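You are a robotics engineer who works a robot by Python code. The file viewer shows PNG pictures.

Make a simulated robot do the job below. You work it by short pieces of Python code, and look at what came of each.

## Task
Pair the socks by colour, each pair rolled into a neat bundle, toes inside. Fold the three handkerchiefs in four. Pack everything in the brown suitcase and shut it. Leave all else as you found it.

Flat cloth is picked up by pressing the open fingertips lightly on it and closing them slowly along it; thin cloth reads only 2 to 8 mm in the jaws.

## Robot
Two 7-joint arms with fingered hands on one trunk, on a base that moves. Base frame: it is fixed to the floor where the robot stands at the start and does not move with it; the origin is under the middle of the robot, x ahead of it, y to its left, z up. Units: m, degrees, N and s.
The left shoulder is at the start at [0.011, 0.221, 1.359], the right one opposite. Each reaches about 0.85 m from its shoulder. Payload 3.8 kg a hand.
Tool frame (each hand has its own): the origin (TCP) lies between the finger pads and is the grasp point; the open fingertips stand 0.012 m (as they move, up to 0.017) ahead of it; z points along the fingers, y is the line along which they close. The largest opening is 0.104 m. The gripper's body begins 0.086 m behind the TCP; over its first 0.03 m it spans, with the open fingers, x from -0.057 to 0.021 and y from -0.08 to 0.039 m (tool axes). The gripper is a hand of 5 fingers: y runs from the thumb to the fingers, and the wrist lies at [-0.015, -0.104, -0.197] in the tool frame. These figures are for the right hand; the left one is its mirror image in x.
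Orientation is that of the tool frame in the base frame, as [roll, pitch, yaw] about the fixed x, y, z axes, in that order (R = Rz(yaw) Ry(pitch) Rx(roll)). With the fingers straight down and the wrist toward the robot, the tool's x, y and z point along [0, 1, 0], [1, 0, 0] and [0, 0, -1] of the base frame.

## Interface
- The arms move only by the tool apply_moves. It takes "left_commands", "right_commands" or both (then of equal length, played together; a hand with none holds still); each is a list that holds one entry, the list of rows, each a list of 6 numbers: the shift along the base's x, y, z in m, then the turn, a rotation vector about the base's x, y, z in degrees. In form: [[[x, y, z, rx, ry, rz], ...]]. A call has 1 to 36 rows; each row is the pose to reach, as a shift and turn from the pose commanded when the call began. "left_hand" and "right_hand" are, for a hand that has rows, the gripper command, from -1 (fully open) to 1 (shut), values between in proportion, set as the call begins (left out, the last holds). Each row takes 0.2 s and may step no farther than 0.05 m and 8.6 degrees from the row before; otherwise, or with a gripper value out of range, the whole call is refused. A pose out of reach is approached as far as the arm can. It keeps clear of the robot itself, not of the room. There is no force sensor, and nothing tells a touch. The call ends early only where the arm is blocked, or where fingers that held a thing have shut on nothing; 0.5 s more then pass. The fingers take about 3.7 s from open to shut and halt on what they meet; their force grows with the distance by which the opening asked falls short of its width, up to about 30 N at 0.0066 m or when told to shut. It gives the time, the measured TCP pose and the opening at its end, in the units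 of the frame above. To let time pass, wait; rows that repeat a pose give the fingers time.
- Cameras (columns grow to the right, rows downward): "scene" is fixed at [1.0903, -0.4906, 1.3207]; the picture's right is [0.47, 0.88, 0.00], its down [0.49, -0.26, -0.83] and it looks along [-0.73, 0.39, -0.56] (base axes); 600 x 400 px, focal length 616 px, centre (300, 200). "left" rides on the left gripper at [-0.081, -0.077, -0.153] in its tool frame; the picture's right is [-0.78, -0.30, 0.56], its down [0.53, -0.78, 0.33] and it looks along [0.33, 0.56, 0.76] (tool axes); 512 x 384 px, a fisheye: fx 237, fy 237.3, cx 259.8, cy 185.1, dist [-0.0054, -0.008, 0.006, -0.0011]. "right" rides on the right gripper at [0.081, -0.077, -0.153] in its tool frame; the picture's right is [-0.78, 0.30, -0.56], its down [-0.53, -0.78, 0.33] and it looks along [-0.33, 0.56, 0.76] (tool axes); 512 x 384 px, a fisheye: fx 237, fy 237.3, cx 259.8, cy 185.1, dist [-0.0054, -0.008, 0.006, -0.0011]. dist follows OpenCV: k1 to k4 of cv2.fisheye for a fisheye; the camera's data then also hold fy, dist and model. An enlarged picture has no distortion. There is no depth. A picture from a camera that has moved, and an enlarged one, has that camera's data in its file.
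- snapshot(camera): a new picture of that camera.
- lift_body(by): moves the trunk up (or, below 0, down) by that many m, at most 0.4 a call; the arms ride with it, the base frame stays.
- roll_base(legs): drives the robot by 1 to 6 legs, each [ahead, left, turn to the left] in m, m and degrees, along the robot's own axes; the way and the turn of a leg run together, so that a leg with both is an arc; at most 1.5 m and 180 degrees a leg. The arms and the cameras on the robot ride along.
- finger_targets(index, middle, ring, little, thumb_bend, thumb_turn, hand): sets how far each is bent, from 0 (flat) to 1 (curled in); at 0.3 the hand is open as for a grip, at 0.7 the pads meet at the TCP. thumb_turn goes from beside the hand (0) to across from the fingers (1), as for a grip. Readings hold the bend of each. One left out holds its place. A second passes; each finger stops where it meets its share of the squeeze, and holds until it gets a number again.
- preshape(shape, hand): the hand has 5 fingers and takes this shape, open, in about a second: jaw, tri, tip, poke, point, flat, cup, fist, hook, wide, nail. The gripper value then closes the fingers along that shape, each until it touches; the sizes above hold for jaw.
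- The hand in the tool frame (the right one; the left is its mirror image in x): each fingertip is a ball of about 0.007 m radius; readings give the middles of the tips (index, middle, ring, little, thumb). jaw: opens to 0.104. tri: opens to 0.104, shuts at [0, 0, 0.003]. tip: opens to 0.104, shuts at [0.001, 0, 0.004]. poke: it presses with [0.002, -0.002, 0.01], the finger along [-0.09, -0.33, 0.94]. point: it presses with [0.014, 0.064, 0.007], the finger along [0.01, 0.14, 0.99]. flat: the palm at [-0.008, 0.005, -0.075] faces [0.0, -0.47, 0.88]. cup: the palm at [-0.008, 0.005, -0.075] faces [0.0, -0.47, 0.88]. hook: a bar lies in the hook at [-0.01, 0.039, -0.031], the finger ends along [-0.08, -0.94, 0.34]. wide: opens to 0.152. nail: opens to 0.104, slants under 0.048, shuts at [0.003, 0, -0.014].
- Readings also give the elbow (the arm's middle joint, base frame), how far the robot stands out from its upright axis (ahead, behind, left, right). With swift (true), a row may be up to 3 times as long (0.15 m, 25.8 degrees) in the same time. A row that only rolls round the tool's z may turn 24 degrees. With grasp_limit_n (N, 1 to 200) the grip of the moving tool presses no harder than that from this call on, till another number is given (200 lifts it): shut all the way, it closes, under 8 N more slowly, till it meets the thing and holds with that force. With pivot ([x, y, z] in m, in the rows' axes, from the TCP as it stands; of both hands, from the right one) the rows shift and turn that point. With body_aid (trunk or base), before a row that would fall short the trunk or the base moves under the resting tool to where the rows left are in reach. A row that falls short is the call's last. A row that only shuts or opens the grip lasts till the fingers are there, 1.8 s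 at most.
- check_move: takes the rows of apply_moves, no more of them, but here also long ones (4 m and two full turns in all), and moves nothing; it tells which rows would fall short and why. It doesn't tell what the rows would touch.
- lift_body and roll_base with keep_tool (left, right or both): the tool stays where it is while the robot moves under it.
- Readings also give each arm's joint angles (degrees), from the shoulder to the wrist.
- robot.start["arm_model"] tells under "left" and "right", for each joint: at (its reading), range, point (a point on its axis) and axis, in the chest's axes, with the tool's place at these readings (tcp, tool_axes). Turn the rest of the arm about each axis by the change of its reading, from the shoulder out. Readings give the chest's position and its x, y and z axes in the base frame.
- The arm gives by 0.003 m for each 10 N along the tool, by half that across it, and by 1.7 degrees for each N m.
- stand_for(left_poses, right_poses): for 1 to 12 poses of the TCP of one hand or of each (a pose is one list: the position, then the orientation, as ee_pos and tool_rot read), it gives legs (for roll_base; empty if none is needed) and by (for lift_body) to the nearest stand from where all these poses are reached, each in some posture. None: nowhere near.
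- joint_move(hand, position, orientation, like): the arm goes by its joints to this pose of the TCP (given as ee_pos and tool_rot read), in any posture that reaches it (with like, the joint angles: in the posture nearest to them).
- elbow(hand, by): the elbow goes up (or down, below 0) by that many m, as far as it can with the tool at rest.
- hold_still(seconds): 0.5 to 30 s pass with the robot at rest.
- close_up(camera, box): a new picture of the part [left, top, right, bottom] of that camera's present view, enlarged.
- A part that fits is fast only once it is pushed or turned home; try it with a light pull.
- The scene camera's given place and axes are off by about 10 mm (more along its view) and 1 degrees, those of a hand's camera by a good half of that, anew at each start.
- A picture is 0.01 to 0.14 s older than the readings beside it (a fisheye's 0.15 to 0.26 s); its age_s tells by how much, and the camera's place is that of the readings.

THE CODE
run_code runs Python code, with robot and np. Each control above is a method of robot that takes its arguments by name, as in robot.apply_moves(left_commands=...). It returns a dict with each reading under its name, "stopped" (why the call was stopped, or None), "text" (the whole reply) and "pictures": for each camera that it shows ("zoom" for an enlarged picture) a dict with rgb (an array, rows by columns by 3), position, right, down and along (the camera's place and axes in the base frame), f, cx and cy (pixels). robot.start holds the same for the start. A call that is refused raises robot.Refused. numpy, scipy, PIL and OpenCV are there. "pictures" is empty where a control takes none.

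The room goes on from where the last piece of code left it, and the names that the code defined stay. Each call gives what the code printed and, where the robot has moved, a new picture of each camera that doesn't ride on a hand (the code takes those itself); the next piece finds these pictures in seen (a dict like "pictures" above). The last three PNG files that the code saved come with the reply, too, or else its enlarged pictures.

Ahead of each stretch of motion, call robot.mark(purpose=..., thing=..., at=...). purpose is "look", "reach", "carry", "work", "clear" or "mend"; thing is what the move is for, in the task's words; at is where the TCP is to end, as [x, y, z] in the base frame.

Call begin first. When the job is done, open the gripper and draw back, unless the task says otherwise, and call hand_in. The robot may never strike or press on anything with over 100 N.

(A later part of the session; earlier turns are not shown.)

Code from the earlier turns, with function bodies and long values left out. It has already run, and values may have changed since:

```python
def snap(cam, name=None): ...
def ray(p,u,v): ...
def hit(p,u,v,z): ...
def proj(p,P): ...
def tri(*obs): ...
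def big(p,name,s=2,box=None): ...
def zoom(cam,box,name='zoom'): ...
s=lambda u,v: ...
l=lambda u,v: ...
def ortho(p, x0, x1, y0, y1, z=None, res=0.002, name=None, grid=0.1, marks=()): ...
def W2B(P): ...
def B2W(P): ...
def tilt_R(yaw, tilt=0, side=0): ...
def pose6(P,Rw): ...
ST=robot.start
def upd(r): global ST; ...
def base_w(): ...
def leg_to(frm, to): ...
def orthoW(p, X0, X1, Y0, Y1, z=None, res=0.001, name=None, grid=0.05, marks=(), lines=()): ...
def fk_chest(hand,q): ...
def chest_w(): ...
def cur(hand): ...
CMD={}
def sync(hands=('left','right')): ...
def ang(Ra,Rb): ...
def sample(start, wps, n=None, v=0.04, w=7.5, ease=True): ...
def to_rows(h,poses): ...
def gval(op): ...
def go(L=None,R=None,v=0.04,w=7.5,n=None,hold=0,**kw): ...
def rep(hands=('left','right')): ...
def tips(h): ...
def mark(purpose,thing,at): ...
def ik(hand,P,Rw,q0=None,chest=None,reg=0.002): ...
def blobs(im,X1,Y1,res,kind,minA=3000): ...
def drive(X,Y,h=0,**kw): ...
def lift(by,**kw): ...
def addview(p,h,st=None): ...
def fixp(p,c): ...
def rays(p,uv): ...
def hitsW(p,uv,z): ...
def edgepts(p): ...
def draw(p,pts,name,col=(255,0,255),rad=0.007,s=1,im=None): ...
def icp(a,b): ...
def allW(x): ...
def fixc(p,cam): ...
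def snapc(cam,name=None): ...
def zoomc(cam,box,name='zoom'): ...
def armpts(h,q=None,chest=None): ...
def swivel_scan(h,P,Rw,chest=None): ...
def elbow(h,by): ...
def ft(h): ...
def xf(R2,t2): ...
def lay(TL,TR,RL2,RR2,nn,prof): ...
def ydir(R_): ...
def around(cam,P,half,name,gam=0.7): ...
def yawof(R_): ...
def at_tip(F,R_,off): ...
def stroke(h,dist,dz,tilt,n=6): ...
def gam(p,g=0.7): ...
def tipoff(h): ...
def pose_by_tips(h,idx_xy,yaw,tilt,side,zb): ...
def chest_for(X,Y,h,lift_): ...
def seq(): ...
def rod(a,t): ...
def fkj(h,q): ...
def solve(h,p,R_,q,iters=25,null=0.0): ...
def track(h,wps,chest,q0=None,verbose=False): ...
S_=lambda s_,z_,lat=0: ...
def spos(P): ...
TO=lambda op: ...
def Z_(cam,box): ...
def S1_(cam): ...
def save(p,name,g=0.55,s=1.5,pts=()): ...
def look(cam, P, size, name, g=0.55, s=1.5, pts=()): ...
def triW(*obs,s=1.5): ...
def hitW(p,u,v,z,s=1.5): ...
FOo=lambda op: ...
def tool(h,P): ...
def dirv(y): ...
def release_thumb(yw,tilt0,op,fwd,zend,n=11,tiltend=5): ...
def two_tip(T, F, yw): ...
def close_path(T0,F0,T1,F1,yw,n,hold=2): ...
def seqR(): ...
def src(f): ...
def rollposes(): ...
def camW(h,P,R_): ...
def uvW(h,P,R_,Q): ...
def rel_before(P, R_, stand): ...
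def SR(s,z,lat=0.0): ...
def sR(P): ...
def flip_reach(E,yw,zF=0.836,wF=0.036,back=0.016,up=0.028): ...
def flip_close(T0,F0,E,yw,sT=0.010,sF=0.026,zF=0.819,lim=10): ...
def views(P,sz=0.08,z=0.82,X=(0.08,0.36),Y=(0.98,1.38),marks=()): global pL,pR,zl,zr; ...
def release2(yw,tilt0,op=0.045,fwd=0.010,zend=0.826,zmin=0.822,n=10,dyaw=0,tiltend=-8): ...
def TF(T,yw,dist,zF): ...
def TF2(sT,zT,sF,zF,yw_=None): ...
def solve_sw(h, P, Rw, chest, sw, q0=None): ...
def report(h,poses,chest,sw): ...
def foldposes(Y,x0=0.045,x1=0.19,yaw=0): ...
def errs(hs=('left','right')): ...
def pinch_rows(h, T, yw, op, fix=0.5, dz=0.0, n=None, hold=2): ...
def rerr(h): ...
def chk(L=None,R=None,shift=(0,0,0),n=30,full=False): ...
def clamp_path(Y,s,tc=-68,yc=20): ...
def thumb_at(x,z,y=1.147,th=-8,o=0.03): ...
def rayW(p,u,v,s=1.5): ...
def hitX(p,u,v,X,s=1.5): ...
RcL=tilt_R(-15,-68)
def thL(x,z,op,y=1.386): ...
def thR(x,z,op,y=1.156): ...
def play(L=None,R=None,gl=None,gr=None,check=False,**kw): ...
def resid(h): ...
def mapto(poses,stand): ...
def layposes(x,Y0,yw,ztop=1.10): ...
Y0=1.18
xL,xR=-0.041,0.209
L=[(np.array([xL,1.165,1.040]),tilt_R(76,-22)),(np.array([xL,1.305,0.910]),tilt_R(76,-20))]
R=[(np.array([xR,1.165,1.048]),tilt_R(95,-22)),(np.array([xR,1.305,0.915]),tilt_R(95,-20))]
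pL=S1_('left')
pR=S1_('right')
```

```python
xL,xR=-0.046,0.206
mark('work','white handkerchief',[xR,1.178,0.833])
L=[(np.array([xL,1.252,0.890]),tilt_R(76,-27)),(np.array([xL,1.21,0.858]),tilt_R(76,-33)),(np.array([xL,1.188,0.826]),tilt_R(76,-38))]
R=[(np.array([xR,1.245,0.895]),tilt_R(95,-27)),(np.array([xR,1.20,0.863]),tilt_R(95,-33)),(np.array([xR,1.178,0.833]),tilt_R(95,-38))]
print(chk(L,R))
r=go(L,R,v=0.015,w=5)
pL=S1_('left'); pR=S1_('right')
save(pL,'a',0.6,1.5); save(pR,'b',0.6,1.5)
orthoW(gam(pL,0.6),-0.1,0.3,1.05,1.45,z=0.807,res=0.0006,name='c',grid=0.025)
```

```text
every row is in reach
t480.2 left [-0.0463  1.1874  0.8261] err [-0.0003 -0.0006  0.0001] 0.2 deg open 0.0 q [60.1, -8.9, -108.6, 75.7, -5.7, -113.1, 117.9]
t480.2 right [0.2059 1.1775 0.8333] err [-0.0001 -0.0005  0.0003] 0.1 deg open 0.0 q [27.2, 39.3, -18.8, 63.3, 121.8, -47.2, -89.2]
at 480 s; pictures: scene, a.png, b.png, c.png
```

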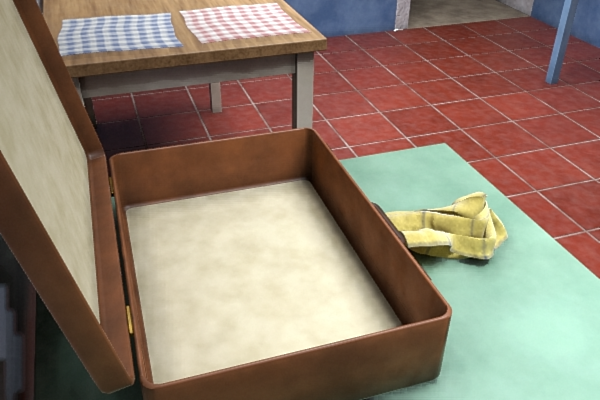

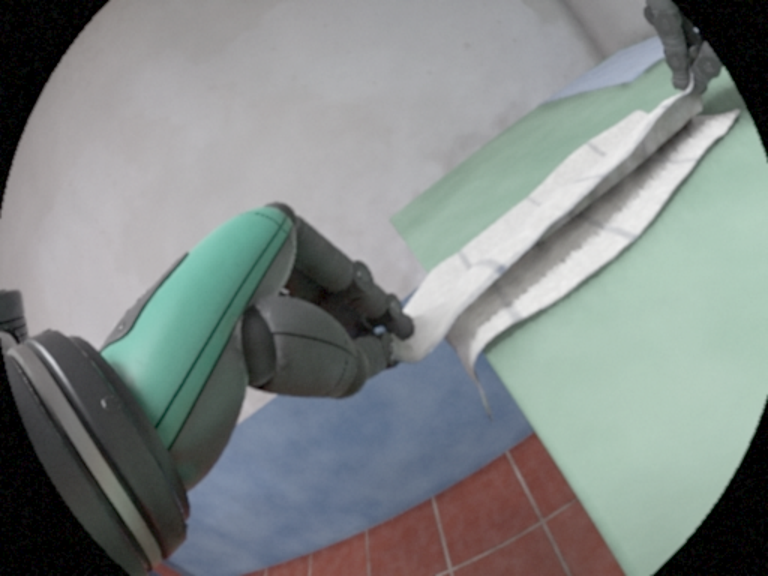

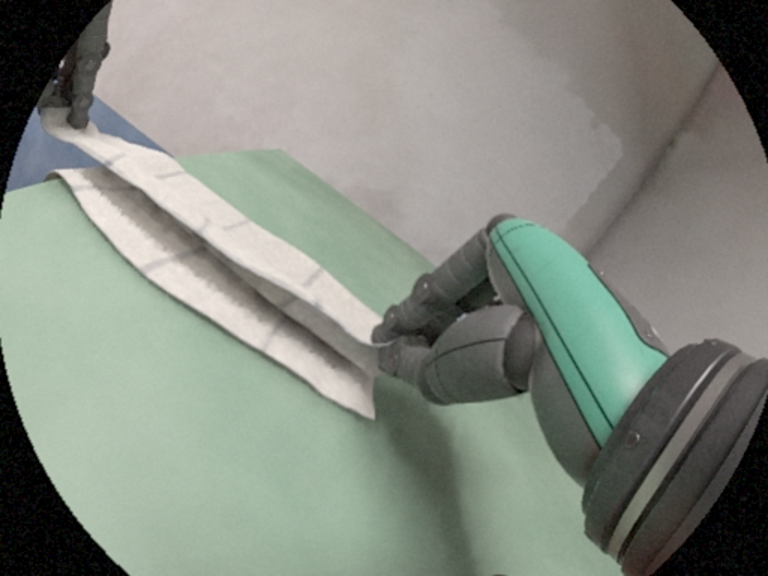

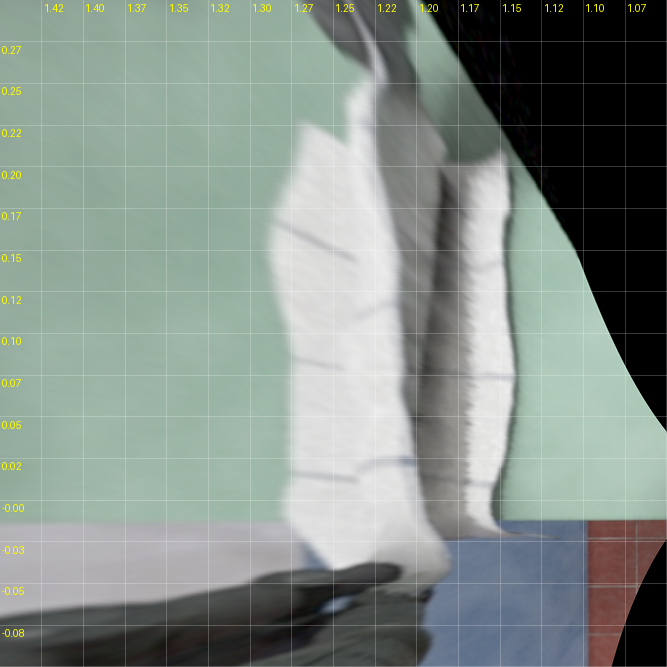

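```python
zl=look('left',[0.08,1.17,0.815],0.11,'a'); zr=look('right',[0.08,1.17,0.815],0.11,'b'); 
print('held near',triW((pL,503,268),(pR,106,165)))
print('free mid',triW((pL,633,240),(pR,141,272)))
print('free far corner',triW((pL,739,111),(pR,374,419)))
print('near hang corner',hitX(pL,490,418,-0.02) if 'hitX' in globals() else None)
```

```text
held near (array([0.0181, 1.1666, 0.826 ]), array([0.0001, 0.0001]))
free mid (array([0.0754, 1.1472, 0.8031]), array([0.0001, 0.0001]))
free far corner (array([0.2149, 1.1519, 0.8035]), array([0.0003, 0.0003]))
near hang corner [-0.02    1.0998  0.822 ]
at 480 s; pictures: a.png, b.png
```

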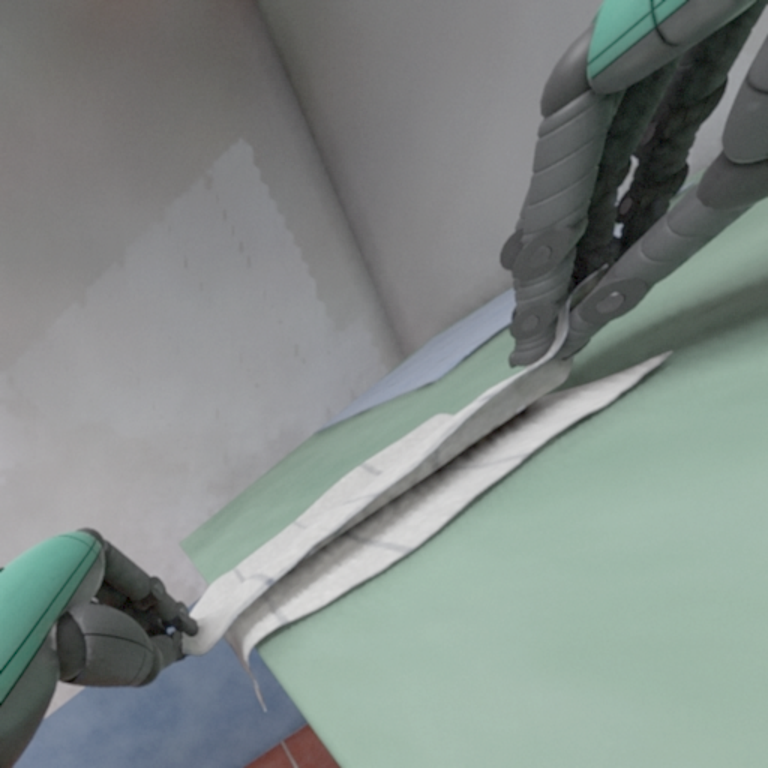

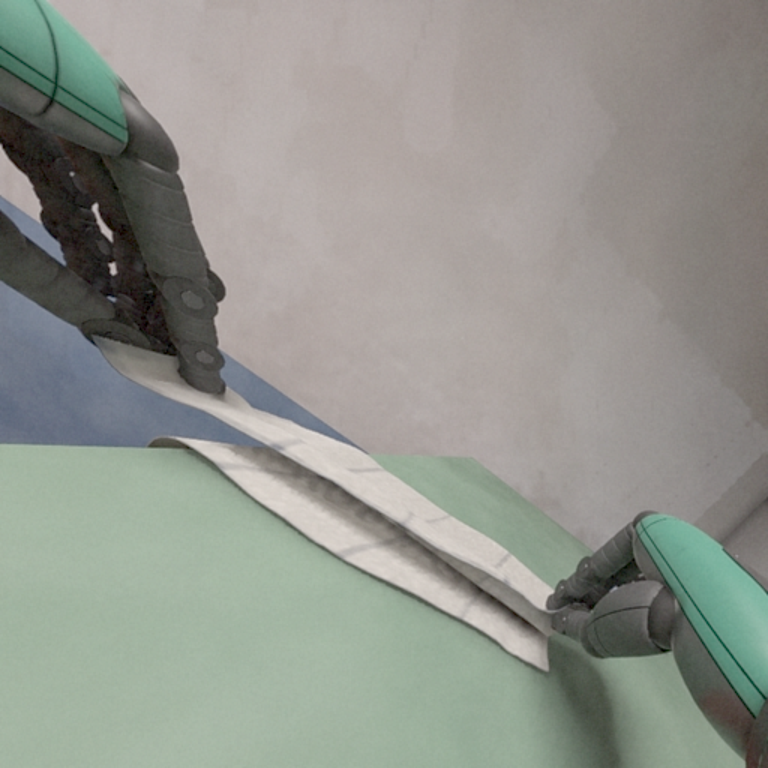

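```python
print('held near',triW((zl,270,581),(zr,268,445)))
print('held mid',triW((zl,383,503),(zr,402,527)))
print('held far',triW((zl,440,452),(zr,492,573)))
print('free near',triW((zl,288,622),(zr,220,468)))
print('free mid',triW((zl,408,550),(zr,338,555)))
print('free far',hitW(zr,465,612,0.803))
print('free corner',triW((zl,671,352),(zr,547,670)))
print('held left corner',triW((zl,182,648),(zr,92,338)))
print(tips('left').round(3),tips('right').round(3))
```

```text
held near (array([0.0182, 1.163 , 0.8272]), array([0.0004, 0.0004]))
held mid (array([0.0893, 1.166 , 0.8248]), array([0.0018, 0.0018]))
held far (array([0.1498, 1.1936, 0.8164]), array([0.0032, 0.0032]))
free near (array([0.0115, 1.1526, 0.8076]), array([0.0003, 0.0003]))
free mid (array([0.0765, 1.1451, 0.8049]), array([0.0005, 0.0005]))
free far [0.1483 1.16   0.803 ]
free corner (array([0.2139, 1.1492, 0.805 ]), array([0.0005, 0.0005]))
held left corner (array([-0.0407,  1.1523,  0.8318]), array([0.0009, 0.0009]))
[[-0.037  1.192  0.825]
 [-0.057  1.191  0.823]
 [-0.073  1.195  0.825]
 [-0.089  1.192  0.837]
 [-0.047  1.186  0.821]] [[0.199 1.181 0.831]
 [0.216 1.182 0.83 ]
 [0.233 1.18  0.834]
 [0.248 1.176 0.844]
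 [0.207 1.175 0.827]]
at 480 s; pictures: none, as the robot has not moved
```

```python
xL,xR=-0.052,0.201
L=[(np.array([xL,1.177,0.815]),tilt_R(76,-38))]; R=[(np.array([xR,1.166,0.828]),tilt_R(95,-33))]
L2=[(np.array([xL-0.004,1.145,0.817]),tilt_R(76,-30)),(np.array([xL-0.008,1.12,0.835]),tilt_R(76,-22)),(np.array([xL-0.02,1.12,0.92]),tilt_R(70,-15))]
R2=[(np.array([xR,1.135,0.829]),tilt_R(95,-20)),(np.array([xR-0.003,1.115,0.848]),tilt_R(95,-15)),(np.array([xR-0.02,1.12,0.93]),tilt_R(85,-12))]
print(chk(L+L2,R+R2))
r=go(L,R,v=0.008,w=3)
mark('clear','white handkerchief',R2[-1][0])
r=play([CMD['left']]*3,[CMD['right']]*3,gl=gval(0.022),gr=gval(0.022))
r=go(L2[:2],R2[:2],v=0.012,w=5)
pL=S1_('left'); pR=S1_('right')
save(pL,'a',0.6,1.5); save(pR,'b',0.6,1.5)
```

```text
every row is in reach
t481.6 left [-0.0515  1.1765  0.8146] err [ 0.0005 -0.0005 -0.0004] 0.3 deg open 0.0 q [53.9, -8.5, -104.9, 74.5, -13.9, -112.7, 114.7]
t481.6 right [0.2012 1.1649 0.828 ] err [ 0.0002 -0.0011  0.    ] 0.2 deg open 0.0 q [25.9, 43.2, -21.6, 67.9, 118.6, -44.6, -83.2]
t483.5 left [-0.0509  1.1764  0.8152] err [ 0.0011 -0.0006  0.0002] 0.3 deg open 0.022 q [54.0, -8.6, -104.8, 74.4, -13.8, -112.8, 114.7]
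t483.5 right [0.2016 1.1651 0.8283] err [ 0.0006 -0.0009  0.0003] 0.2 deg open 0.0229 q [26.0, 43.1, -21.5, 67.8, 118.6, -44.7, -83.3]
t485.3 left [-0.0592  1.1187  0.8346] err [ 0.0008 -0.0013 -0.0004] 0.2 deg open 0.022 q [44.8, -8.3, -89.7, 84.8, -16.8, -114.7, 102.4]
t485.3 right [0.1985 1.1141 0.8483] err [ 0.0005 -0.0009  0.0003] 0.3 deg open 0.0229 q [29.6, 59.3, -32.8, 82.5, 103.8, -43.8, -55.1]
at 485 s; pictures: scene, a.png, b.png
```

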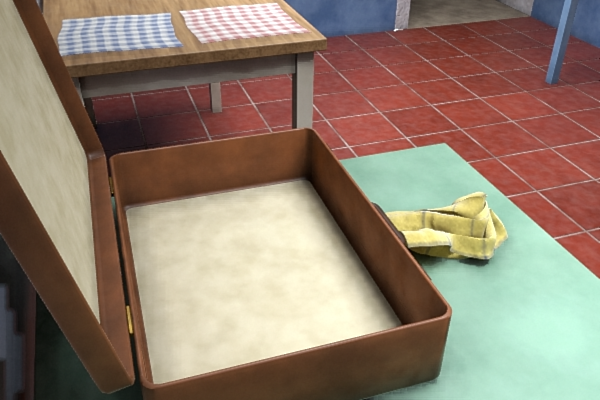

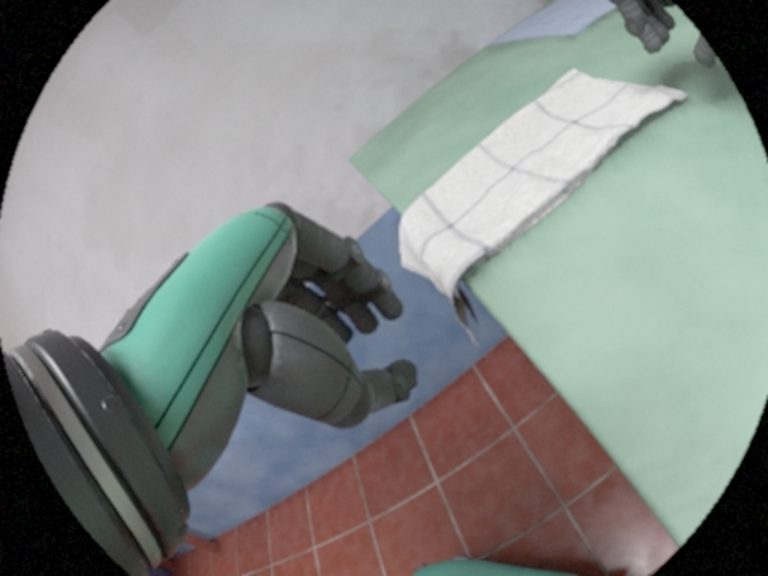

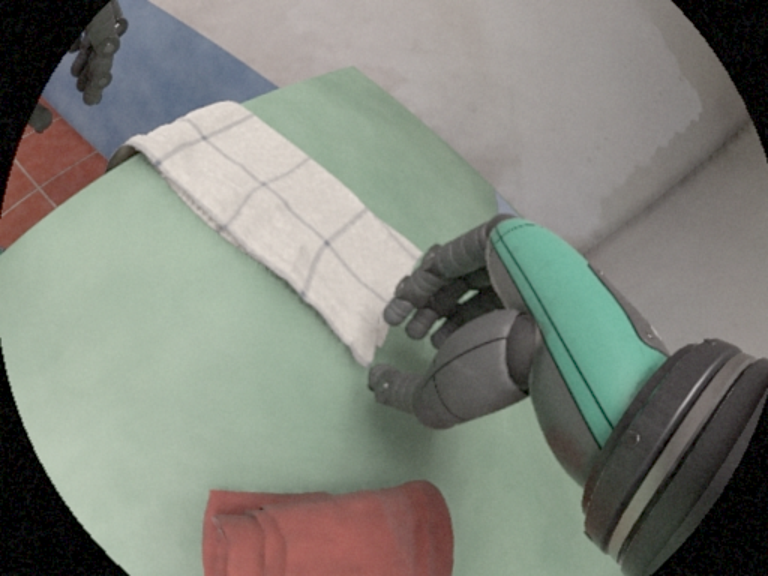

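```python
zl=look('left',[-0.02,1.2,0.785],0.07,'a'); zr=look('right',[0.09,1.2,0.80],0.13,'b')
orthoW(gam(pR,0.6),-0.1,0.3,1.05,1.45,z=0.808,res=0.0006,name='c',grid=0.025)
import inspect
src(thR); print([TO(o) for o in (0,0.02,0.067)],[FOo(o) for o in (0,0.02,0.067)])
print(RcL, tilt_R(-15,-68))
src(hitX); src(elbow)
```

```text
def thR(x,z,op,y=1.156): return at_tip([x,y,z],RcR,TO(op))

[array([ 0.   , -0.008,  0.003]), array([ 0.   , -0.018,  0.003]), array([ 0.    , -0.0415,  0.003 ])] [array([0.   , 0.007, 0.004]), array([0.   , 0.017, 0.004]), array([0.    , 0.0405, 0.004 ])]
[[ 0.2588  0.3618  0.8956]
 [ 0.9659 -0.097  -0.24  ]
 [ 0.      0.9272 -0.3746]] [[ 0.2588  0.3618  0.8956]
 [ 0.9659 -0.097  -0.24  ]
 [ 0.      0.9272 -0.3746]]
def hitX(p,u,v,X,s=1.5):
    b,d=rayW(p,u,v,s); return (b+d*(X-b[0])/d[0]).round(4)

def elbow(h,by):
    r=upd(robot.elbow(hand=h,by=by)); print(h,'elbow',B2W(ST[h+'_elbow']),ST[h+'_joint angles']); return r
at 485 s; pictures: a.png, b.png, c.png
```

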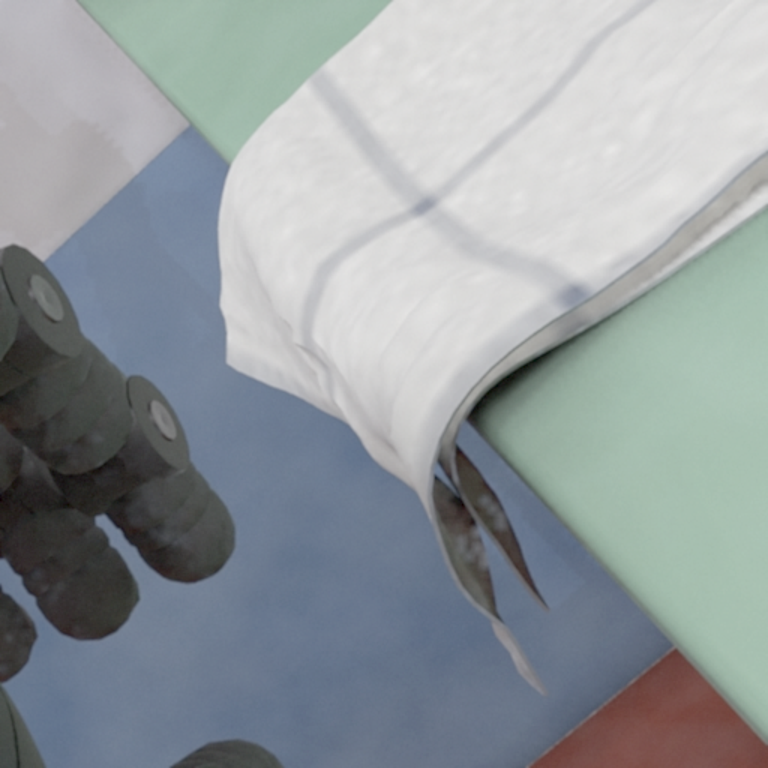

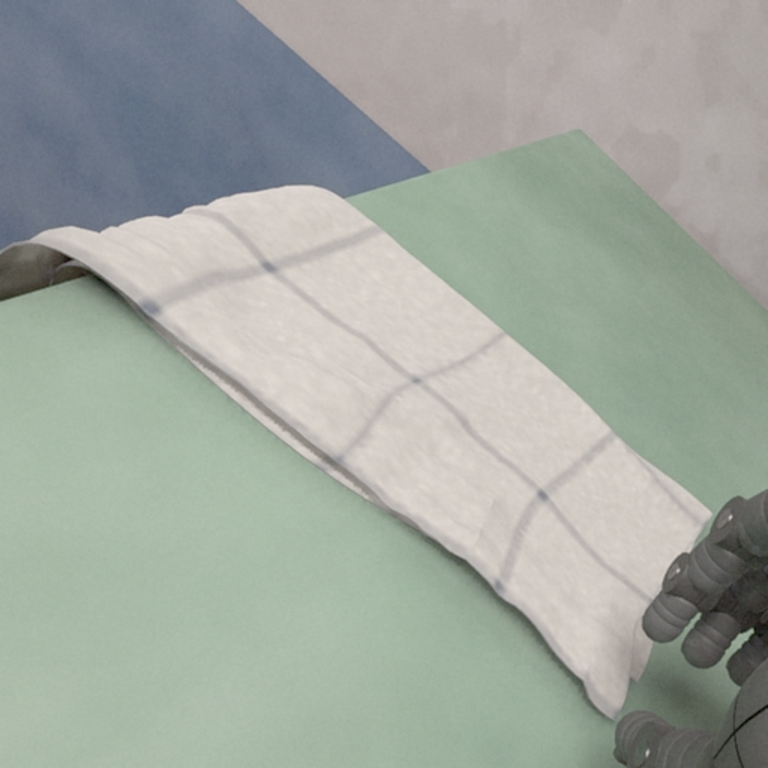

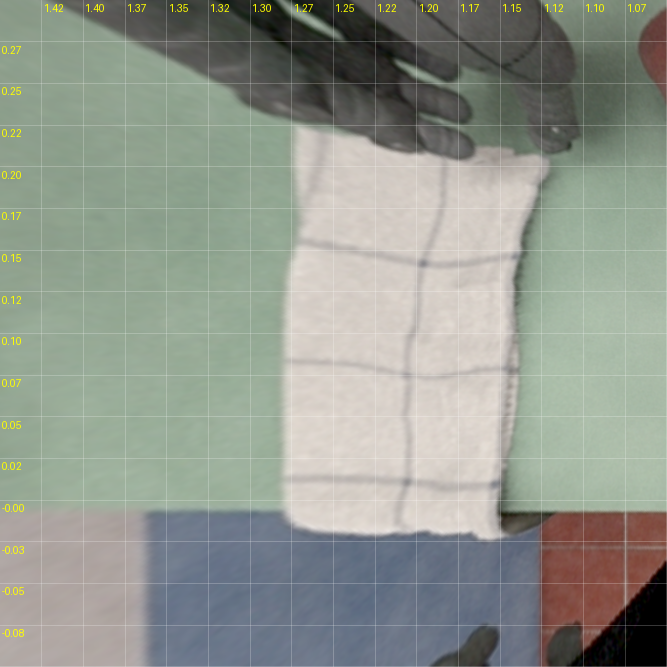

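```python
def clamp_poses(yl,yr,psi,op=0.08,tilt=-68,zin=0.738,xin=-0.002):
    out={}
    for h,y,s in (('left',yl,-1),('right',yr,1)):
        R_=tilt_R(s*psi,tilt)
        out[h]=[at_tip([-0.06,y,zin],R_,TO(op)),at_tip([xin,y,zin],R_,TO(op)),at_tip([-0.038,y,0.786],R_,TO(0.0))]
    return out
def fold2_poses(yl,yr,psi):
    out={}
    for h,y,s in (('left',yl,-1),('right',yr,1)):
        out[h]=[(np.array([-0.01,y,0.90]),tilt_R(s*psi,-48)),(np.array([0.0,y,1.09]),tilt_R(s*psi,-30)),(np.array([-0.025,y,1.0]),tilt_R(s*psi,-30)),(np.array([0.09,y,0.91]),tilt_R(s*psi,-25)),(np.array([-0.035,y,0.815]),tilt_R(s*psi,-45)),(np.array([-0.07,y,0.80]),tilt_R(s*psi,-45))]
    return out
for bx in (-0.465,-0.50):
  stand=(bx,1.215,0)
  for psi in (25,32):
    cp=clamp_poses(1.256,1.174,psi); f2=fold2_poses(1.256,1.174,psi)
    upL=[(np.array([-0.08,1.13,0.88]),tilt_R(65,-25))]; upR=[(np.array([0.16,1.115,0.90]),tilt_R(90,-20))]
    preL=[(np.array([-0.07,1.30,0.90]),tilt_R(-psi,-50))]; preR=[(np.array([-0.07,1.13,0.90]),tilt_R(psi,-50))]
    print(bx,psi,'clamp',chk(upL+mapto(preL+cp['left'],stand),upR+mapto(preR+cp['right'],stand),n=36)[:700])
    print(bx,psi,'fold',chk(upL+mapto(preL+cp['left']+f2['left'],stand),upR+mapto(preR+cp['right']+f2['right'],stand),n=36)[:700])
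```

```text
-0.465 25 clamp every row is in reach
-0.465 25 fold every row is in reach
-0.465 32 clamp every row is in reach
-0.465 32 fold every row is in reach
-0.5 25 clamp every row is in reach
-0.5 25 fold every row is in reach
-0.5 32 clamp every row is in reach
-0.5 32 fold every row is in reach
at 485 s; pictures: scene
```

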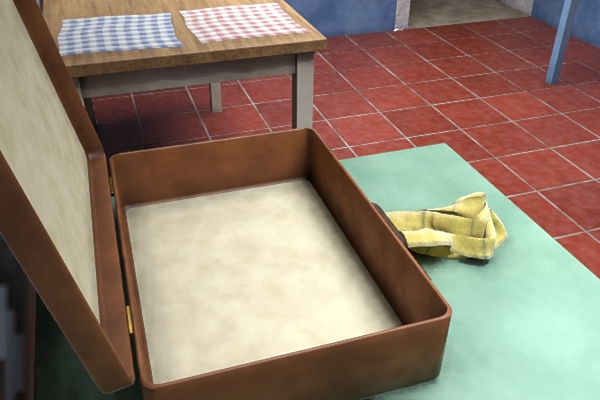

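```python
stand=(-0.49,1.215,0); psi=28
preL=[(np.array([-0.075,1.275,0.88]),tilt_R(-psi,-55))]; preR=[(np.array([-0.075,1.155,0.88]),tilt_R(psi,-55))]
upL=[(np.array([-0.09,1.13,0.86]),tilt_R(65,-25))]; upR=[(np.array([0.16,1.11,0.90]),tilt_R(90,-20))]
mark('reach','white handkerchief',preR[0][0])
r=go(upL+mapto(preL,stand),upR+mapto(preR,stand),v=0.035,w=7,gl=gval(0.08),gr=gval(0.08))
print(B2W(ST['left_elbow']),B2W(ST['right_elbow']),ST['stands out'])
if not r.get('stopped'):
    r=drive(*stand); print(r.get('stopped'))
print(B2W(ST['left_elbow']),B2W(ST['right_elbow']),ST['stands out'])
pL=S1_('left'); pR=S1_('right')
save(pL,'a',0.6,1.5); save(pR,'b',0.6,1.5)
```

```text
t488.1 left [-0.1781  1.2514  0.8804] err [ 0.0005 -0.0013  0.0004] 0.1 deg open 0.0812 q [68.0, 53.3, -123.3, 121.7, -68.1, -66.7, 126.6]
t488.1 right [-0.0859  1.1752  0.8803] err [ 0.0002 -0.001   0.0003] 0.0 deg open 0.0792 q [-22.0, 24.9, -20.4, 121.9, 28.9, 4.7, -17.7]
[-0.6092  1.3311  1.1018] [-0.1783  0.635   0.951 ] [0.46, 0.36, 0.52, 0.4]
base [-0.4914  1.2142  0.7   ]
t490.9 left [-0.078   1.2744  0.8805] err [0. 0. 0.] 0.0 deg open 0.0812 q [68.0, 53.2, -123.2, 121.8, -67.9, -66.8, 126.4]
t490.9 right [-0.077   1.1545  0.8807] err [0. 0. 0.] 0.0 deg open 0.0792 q [-21.9, 25.0, -20.4, 122.0, 29.0, 4.5, -17.6]
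None
[-0.295   1.6564  1.1011] [-0.5495  0.8785  0.9508] [0.46, 0.34, 0.52, 0.41]
at 491 s; pictures: scene, a.png, b.png
```

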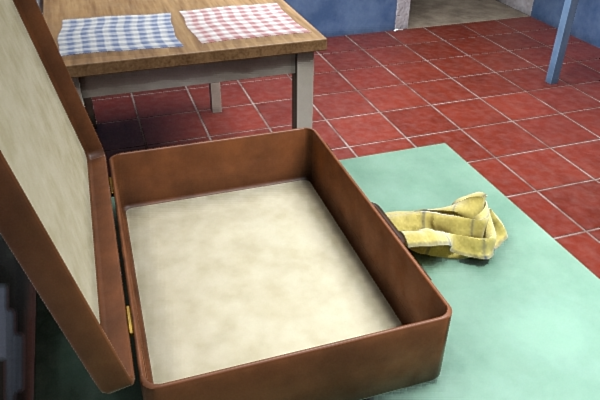

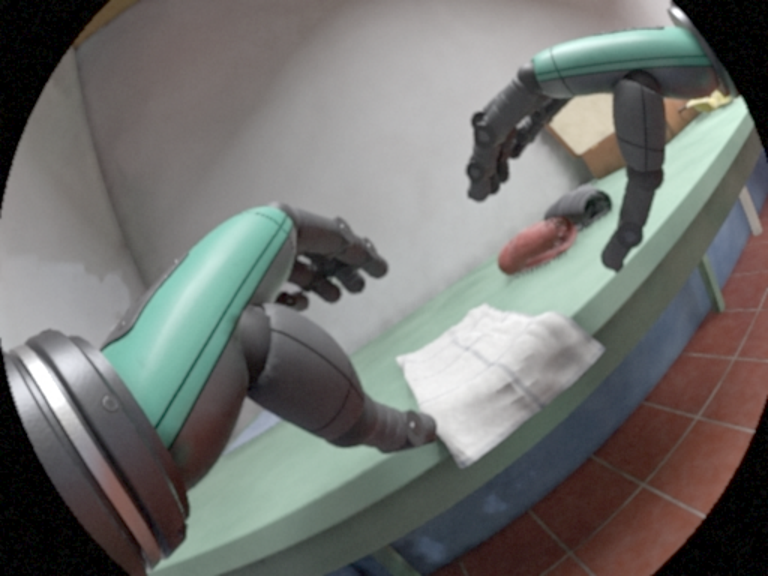

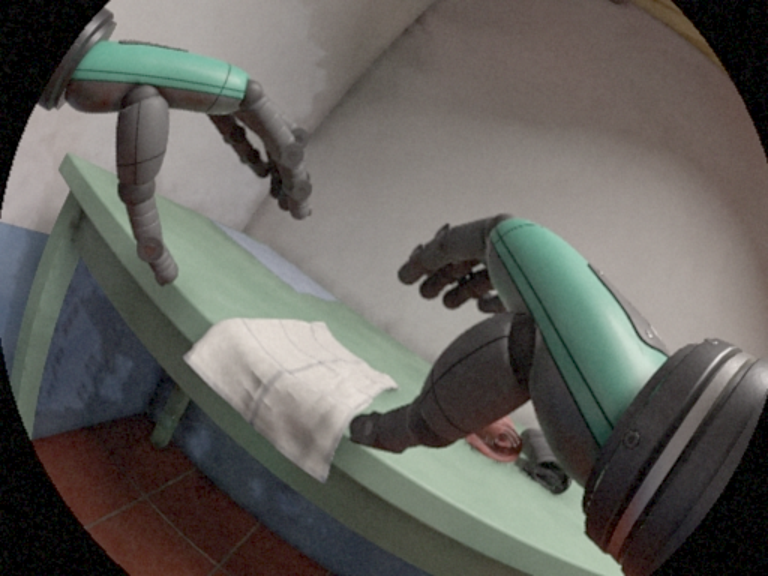

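```python
zl=look('left',[-0.02,1.215,0.785],0.09,'a'); zr=look('right',[-0.02,1.215,0.785],0.09,'b')
print('fold-side corner',triW((pL,461,468),(pR,185,358)))
print('open-side corner',triW((pL,604,349),(pR,326,482)))
print('mid',triW((pL,543,408),(pR,251,423)))
cp=clamp_poses(1.256,1.174,psi); f2=fold2_poses(1.256,1.174,psi)
print(chk(cp['left']+f2['left'],cp['right']+f2['right'],n=36))
```

```text
fold-side corner (array([-0.0369,  1.2857,  0.7653]), array([0.0007, 0.0007]))
open-side corner (array([-0.0307,  1.1384,  0.7595]), array([0.0008, 0.0008]))
mid (array([-0.0321,  1.2105,  0.7601]), array([0.0013, 0.0013]))
every row is in reach
at 491 s; pictures: scene, a.png, b.png
```

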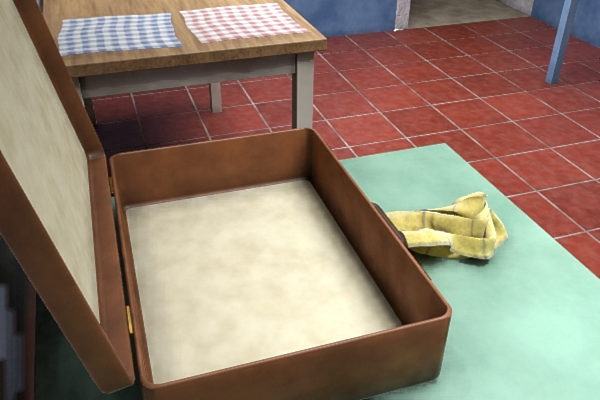

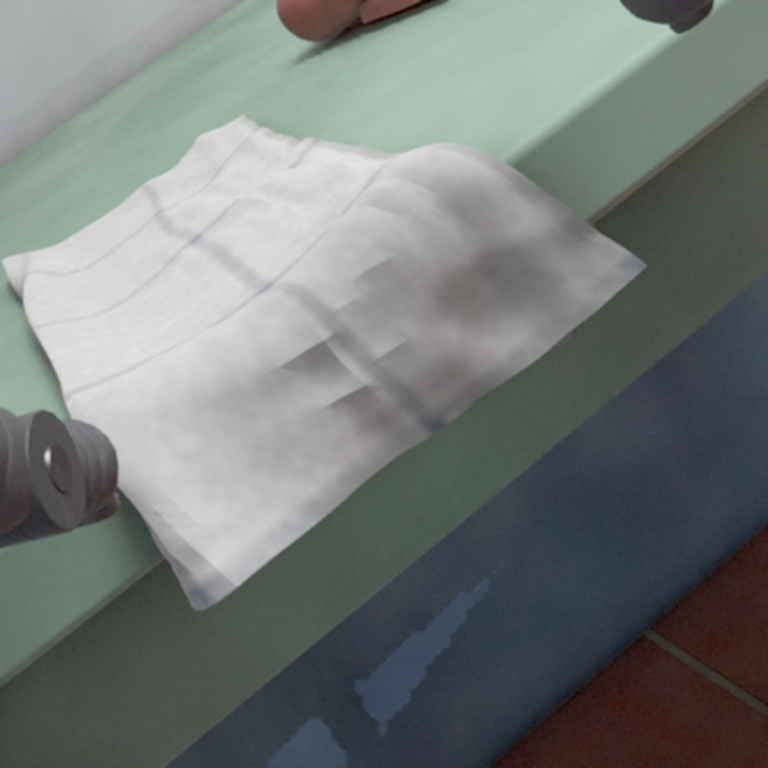

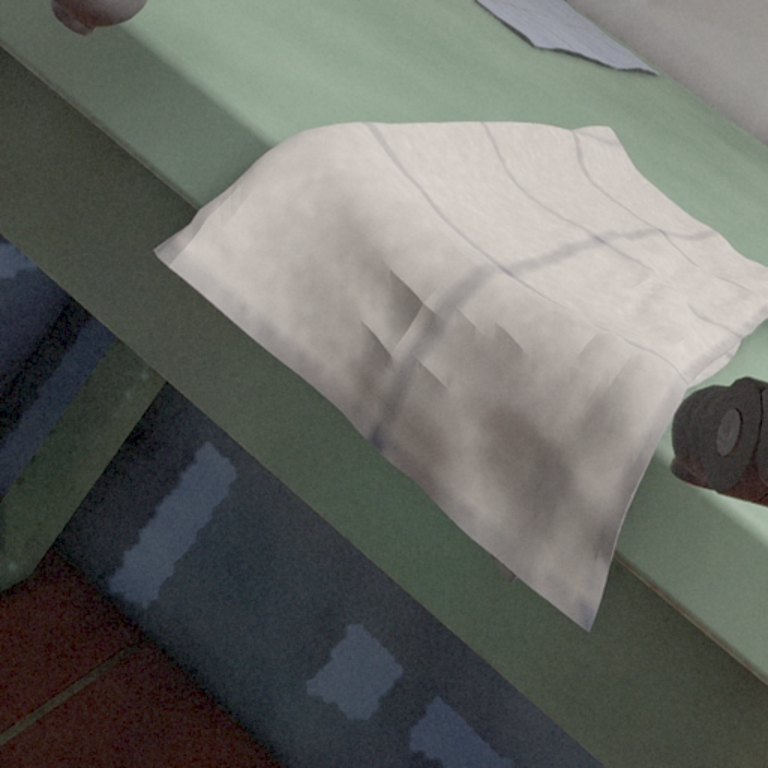

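```python
print('bottom layer corner',triW((zl,575,335),(zr,512,578)))
def th(h,x,y,z,op,psi=28,tilt=-68):
    return at_tip([x,y,z],tilt_R((-psi if h=='left' else psi),tilt),TO(op))
yl,yr=1.260,1.178
def scoop(h,y,op=0.08,dz=0.0,dx=0.0):
    s=1 if h=='left' else -1
    app=[th(h,-0.062+dx,y+s*0.012,0.745+dz,op),th(h,-0.045+dx,y+s*0.008,0.737+dz,op),th(h,-0.002+dx,y,0.737+dz,op)]
    sc=[th(h,-0.002+dx,y,0.750,op),th(h,-0.018+dx,y,0.753,op),th(h,-0.028+dx,y,0.765,op),th(h,-0.036+dx,y,0.778,op),th(h,-0.040+dx,y,0.788,op)]
    return app,sc
aL,sL=scoop('left',yl); aR,sR=scoop('right',yr)
print(chk(aL+sL,aR+sR))
r=go(aL,aR,v=0.02,w=5)
pL=S1_('left'); pR=S1_('right')
save(pL,'a',0.6,1.5); save(pR,'b',0.6,1.5)
print(tips('left').round(3),tips('right').round(3),B2W(ST['left_elbow']))
```

```text
bottom layer corner (array([-0.0241,  1.1613,  0.751 ]), array([0.0009, 0.0009]))
every row is in reach
t493.8 left [0.0113 1.2529 0.7821] err [-0.0001  0.0001 -0.0005] 0.2 deg open 0.0812 q [54.9, 28.2, -118.5, 74.2, -81.5, -75.4, 152.4]
t493.8 right [0.0114 1.1858 0.782 ] err [-0.      0.0007 -0.0006] 0.1 deg open 0.0792 q [5.9, 17.7, -37.3, 74.8, 22.7, 39.5, -6.3]
[[ 0.028  1.238  0.824]
 [ 0.035  1.253  0.822]
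 [ 0.041  1.269  0.826]
 [ 0.035  1.287  0.829]
 [-0.002  1.26   0.736]] [[ 0.027  1.202  0.824]
 [ 0.036  1.186  0.823]
 [ 0.042  1.17   0.826]
 [ 0.035  1.149  0.833]
 [-0.002  1.179  0.736]] [-0.2624  1.5531  1.0202]
at 494 s; pictures: scene, a.png, b.png
```

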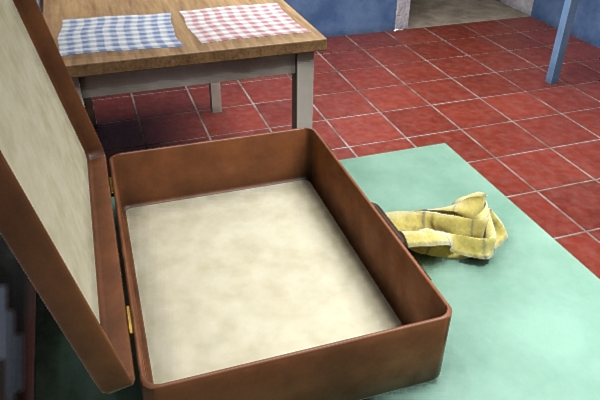

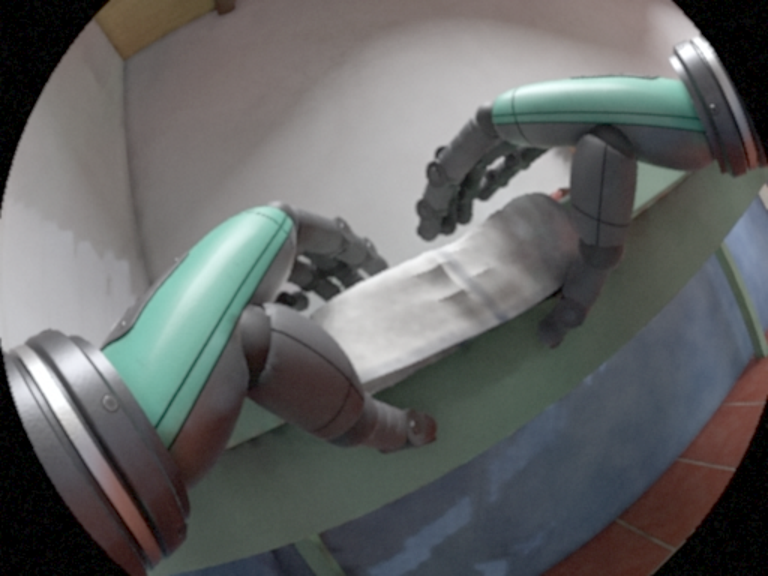

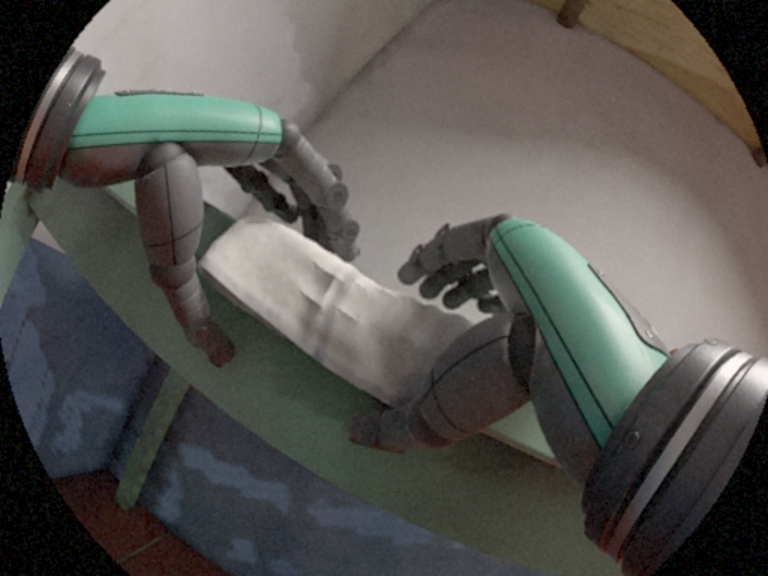

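```python
yr=1.181
aR,sR=scoop('right',yr)
r=go(sL,sR,v=0.008,w=5)
zl=look('left',[-0.03,1.20,0.79],0.08,'a'); zr=look('right',[-0.03,1.24,0.79],0.08,'b')
```

```text
t496.3 left [-0.0271  1.2537  0.8326] err [-0.0005  0.0008 -0.001 ] 0.1 deg open 0.0812 q [58.9, 37.4, -119.4, 93.9, -80.5, -75.9, 142.0]
t496.3 right [-0.0271  1.1885  0.8331] err [-0.0005  0.0004 -0.0005] 0.1 deg open 0.0792 q [-4.8, 21.1, -32.9, 94.3, 24.0, 30.8, -11.7]
at 496 s; pictures: scene, a.png, b.png
```

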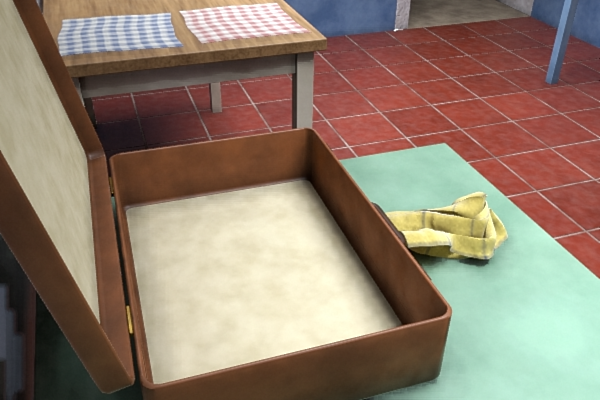

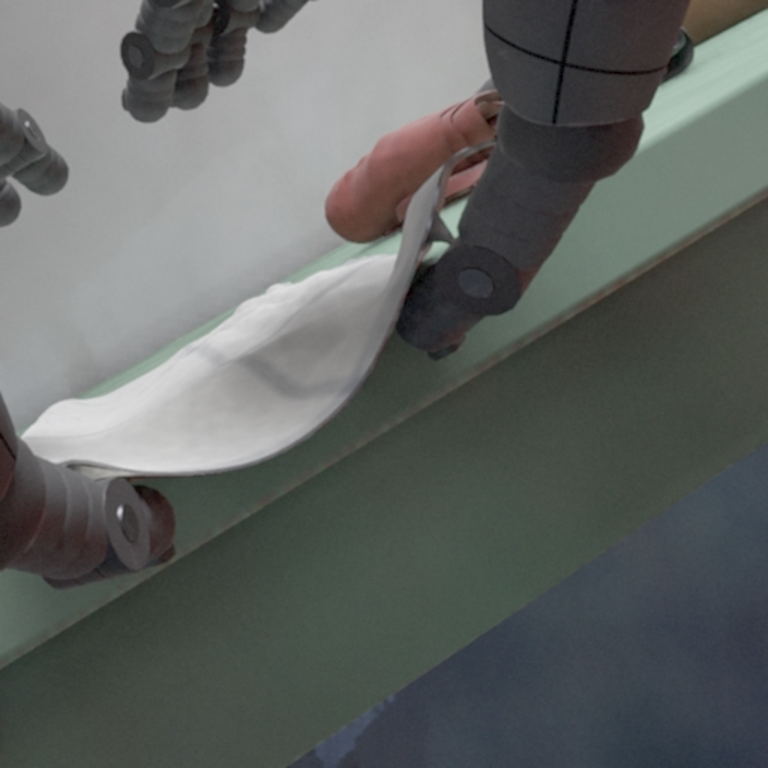

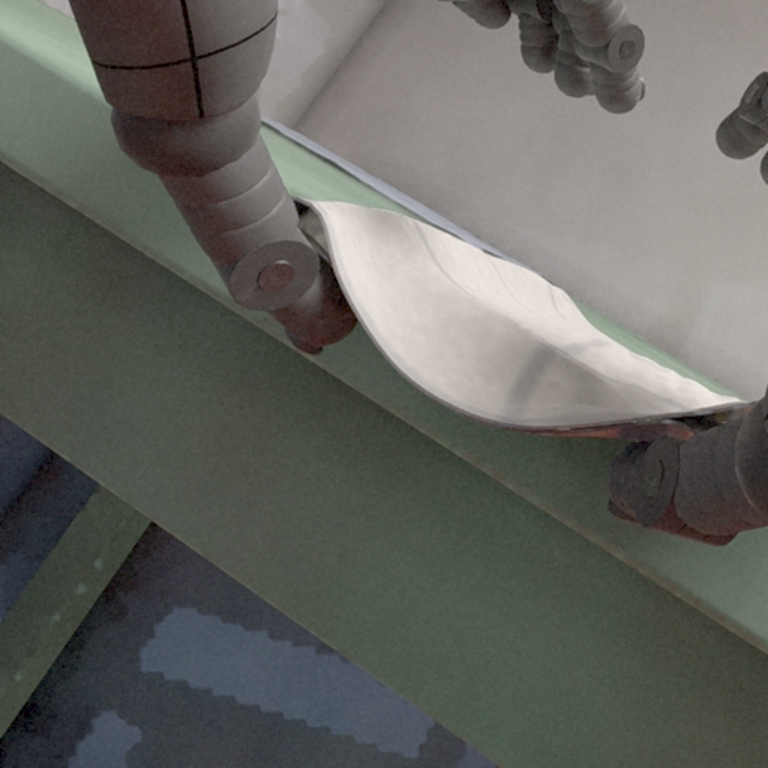

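```python
def close_rows(h,x,y,z,op0,psi=28,tilt=-68,extra=2):
    n=int(np.ceil(op0/0.0056+0.8))+extra
    return [th(h,x,y,z,max(0,op0-0.0056*max(0,i+1-0.3)),psi,tilt) for i in range(n)]
r=play(close_rows('left',-0.040,yl,0.788,0.08),close_rows('right',-0.040,yr,0.788,0.08),gl=1,gr=1,grasp_limit_n=12)
zl=look('left',[-0.03,1.20,0.79],0.08,'a'); zr=look('right',[-0.03,1.24,0.79],0.08,'b'); ft('left'); ft('right')
```

```text
t499.9 left [-0.0399  1.2605  0.7959] err [-0.0001  0.0006 -0.0006] 0.1 deg open 0.0 q [55.0, 34.4, -121.1, 86.9, -82.5, -79.3, 145.5]
t499.9 right [-0.0404  1.1814  0.7961] err [-0.0005  0.0003 -0.0004] 0.1 deg open 0.0 q [-4.4, 21.0, -34.9, 87.2, 22.7, 37.8, -9.9]
left tips [[-0.0046, 0.0021, 0.0035], [0.0111, 0.0012, 0.0053], [0.0268, -0.0002, -0.0004], [0.0429, 0.043, -0.012], [0.0004, -0.0119, 0.0033]] [0.7, 0.71, 0.72, 0.44, 0.69, 1.0] z [0.7965 0.795  0.7959 0.8403 0.7836]
right tips [[0.0068, 0.0043, 0.0055], [-0.0112, 0.0023, 0.0051], [-0.0262, -0.0003, 0.0003], [-0.0429, 0.0014, -0.0123], [0.0014, -0.009, 0.0041]] [0.69, 0.71, 0.72, 0.72, 0.7, 1.0] z [0.798  0.7963 0.7958 0.8021 0.7862]
at 500 s; pictures: scene, a.png, b.png
```

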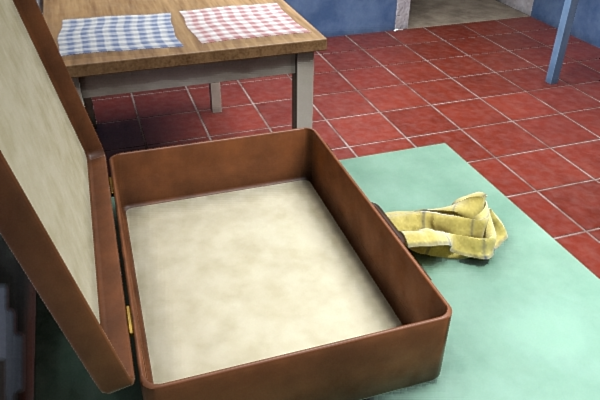

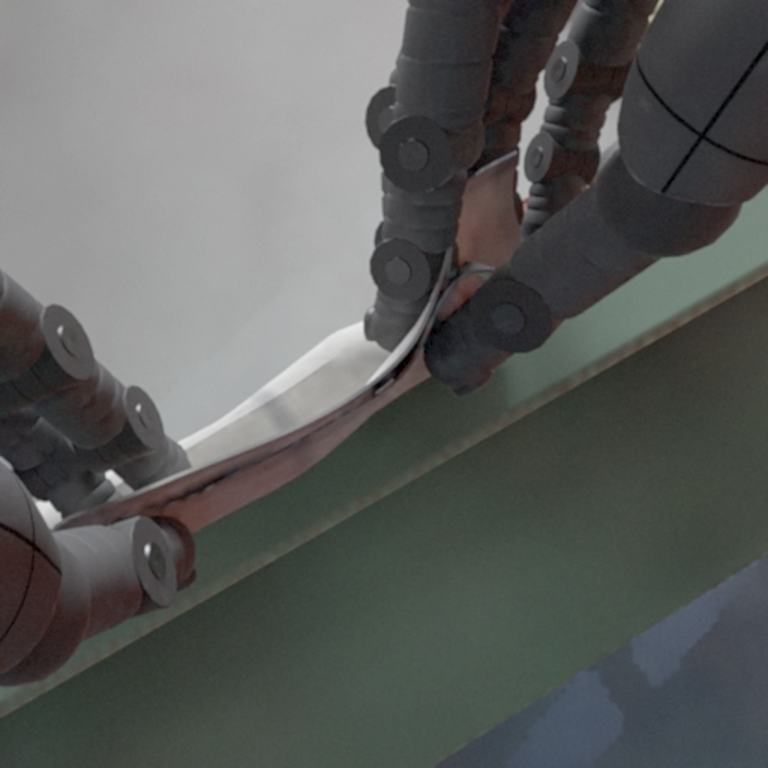

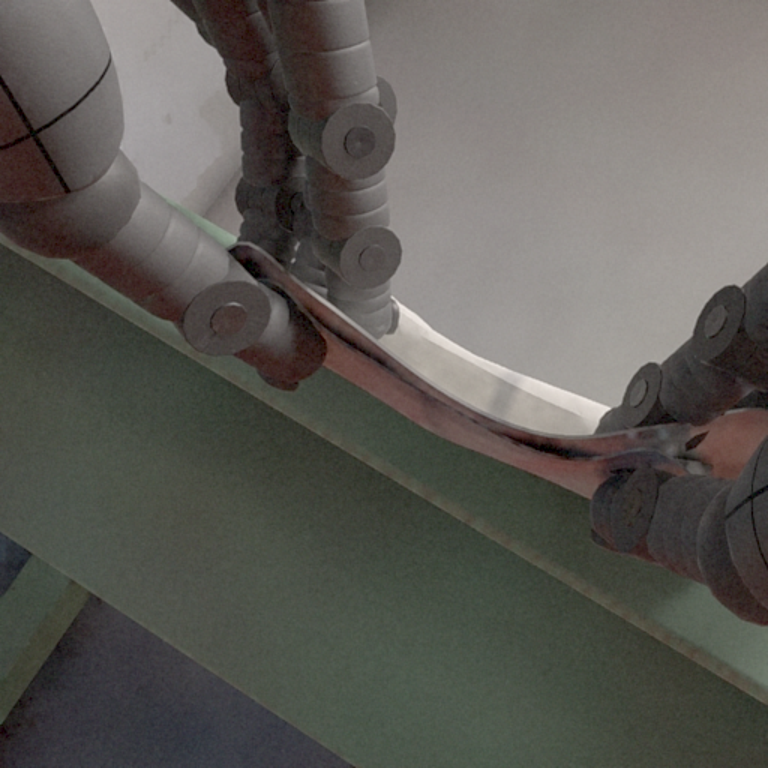

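```python
L=[(np.array([-0.035,yl,0.83]),tilt_R(-28,-60)),(np.array([-0.01,yl+0.002,0.95]),tilt_R(-28,-45)),(np.array([0.0,yl+0.002,1.085]),tilt_R(-28,-35))]
R=[(np.array([-0.035,yr,0.83]),tilt_R(28,-60)),(np.array([-0.01,yr-0.001,0.95]),tilt_R(28,-45)),(np.array([0.0,yr-0.001,1.085]),tilt_R(28,-35))]
print(chk(L,R))
mark('carry','white handkerchief',R[-1][0])
r=go(L,R,v=0.025,w=5)
pL=S1_('left'); pR=S1_('right')
save(pL,'a',0.6,1.5); save(pR,'b',0.6,1.5); print(B2W(ST['left_elbow']),B2W(ST['right_elbow']))
```

```text
every row is in reach
t503.0 left [-0.0015  1.2618  1.0851] err [-0.0015 -0.0002  0.0001] 0.3 deg open 0.0 q [114.1, 57.5, -113.1, 134.2, 16.4, -44.3, 88.7]
t503.0 right [-0.0012  1.1809  1.085 ] err [-0.0012  0.0009  0.    ] 0.2 deg open 0.0 q [22.7, 13.2, -20.6, 134.4, 16.1, -72.2, 9.4]
[-0.2877  1.6697  1.2518] [-0.3403  0.9387  0.9399]
at 503 s; pictures: scene, a.png, b.png
```

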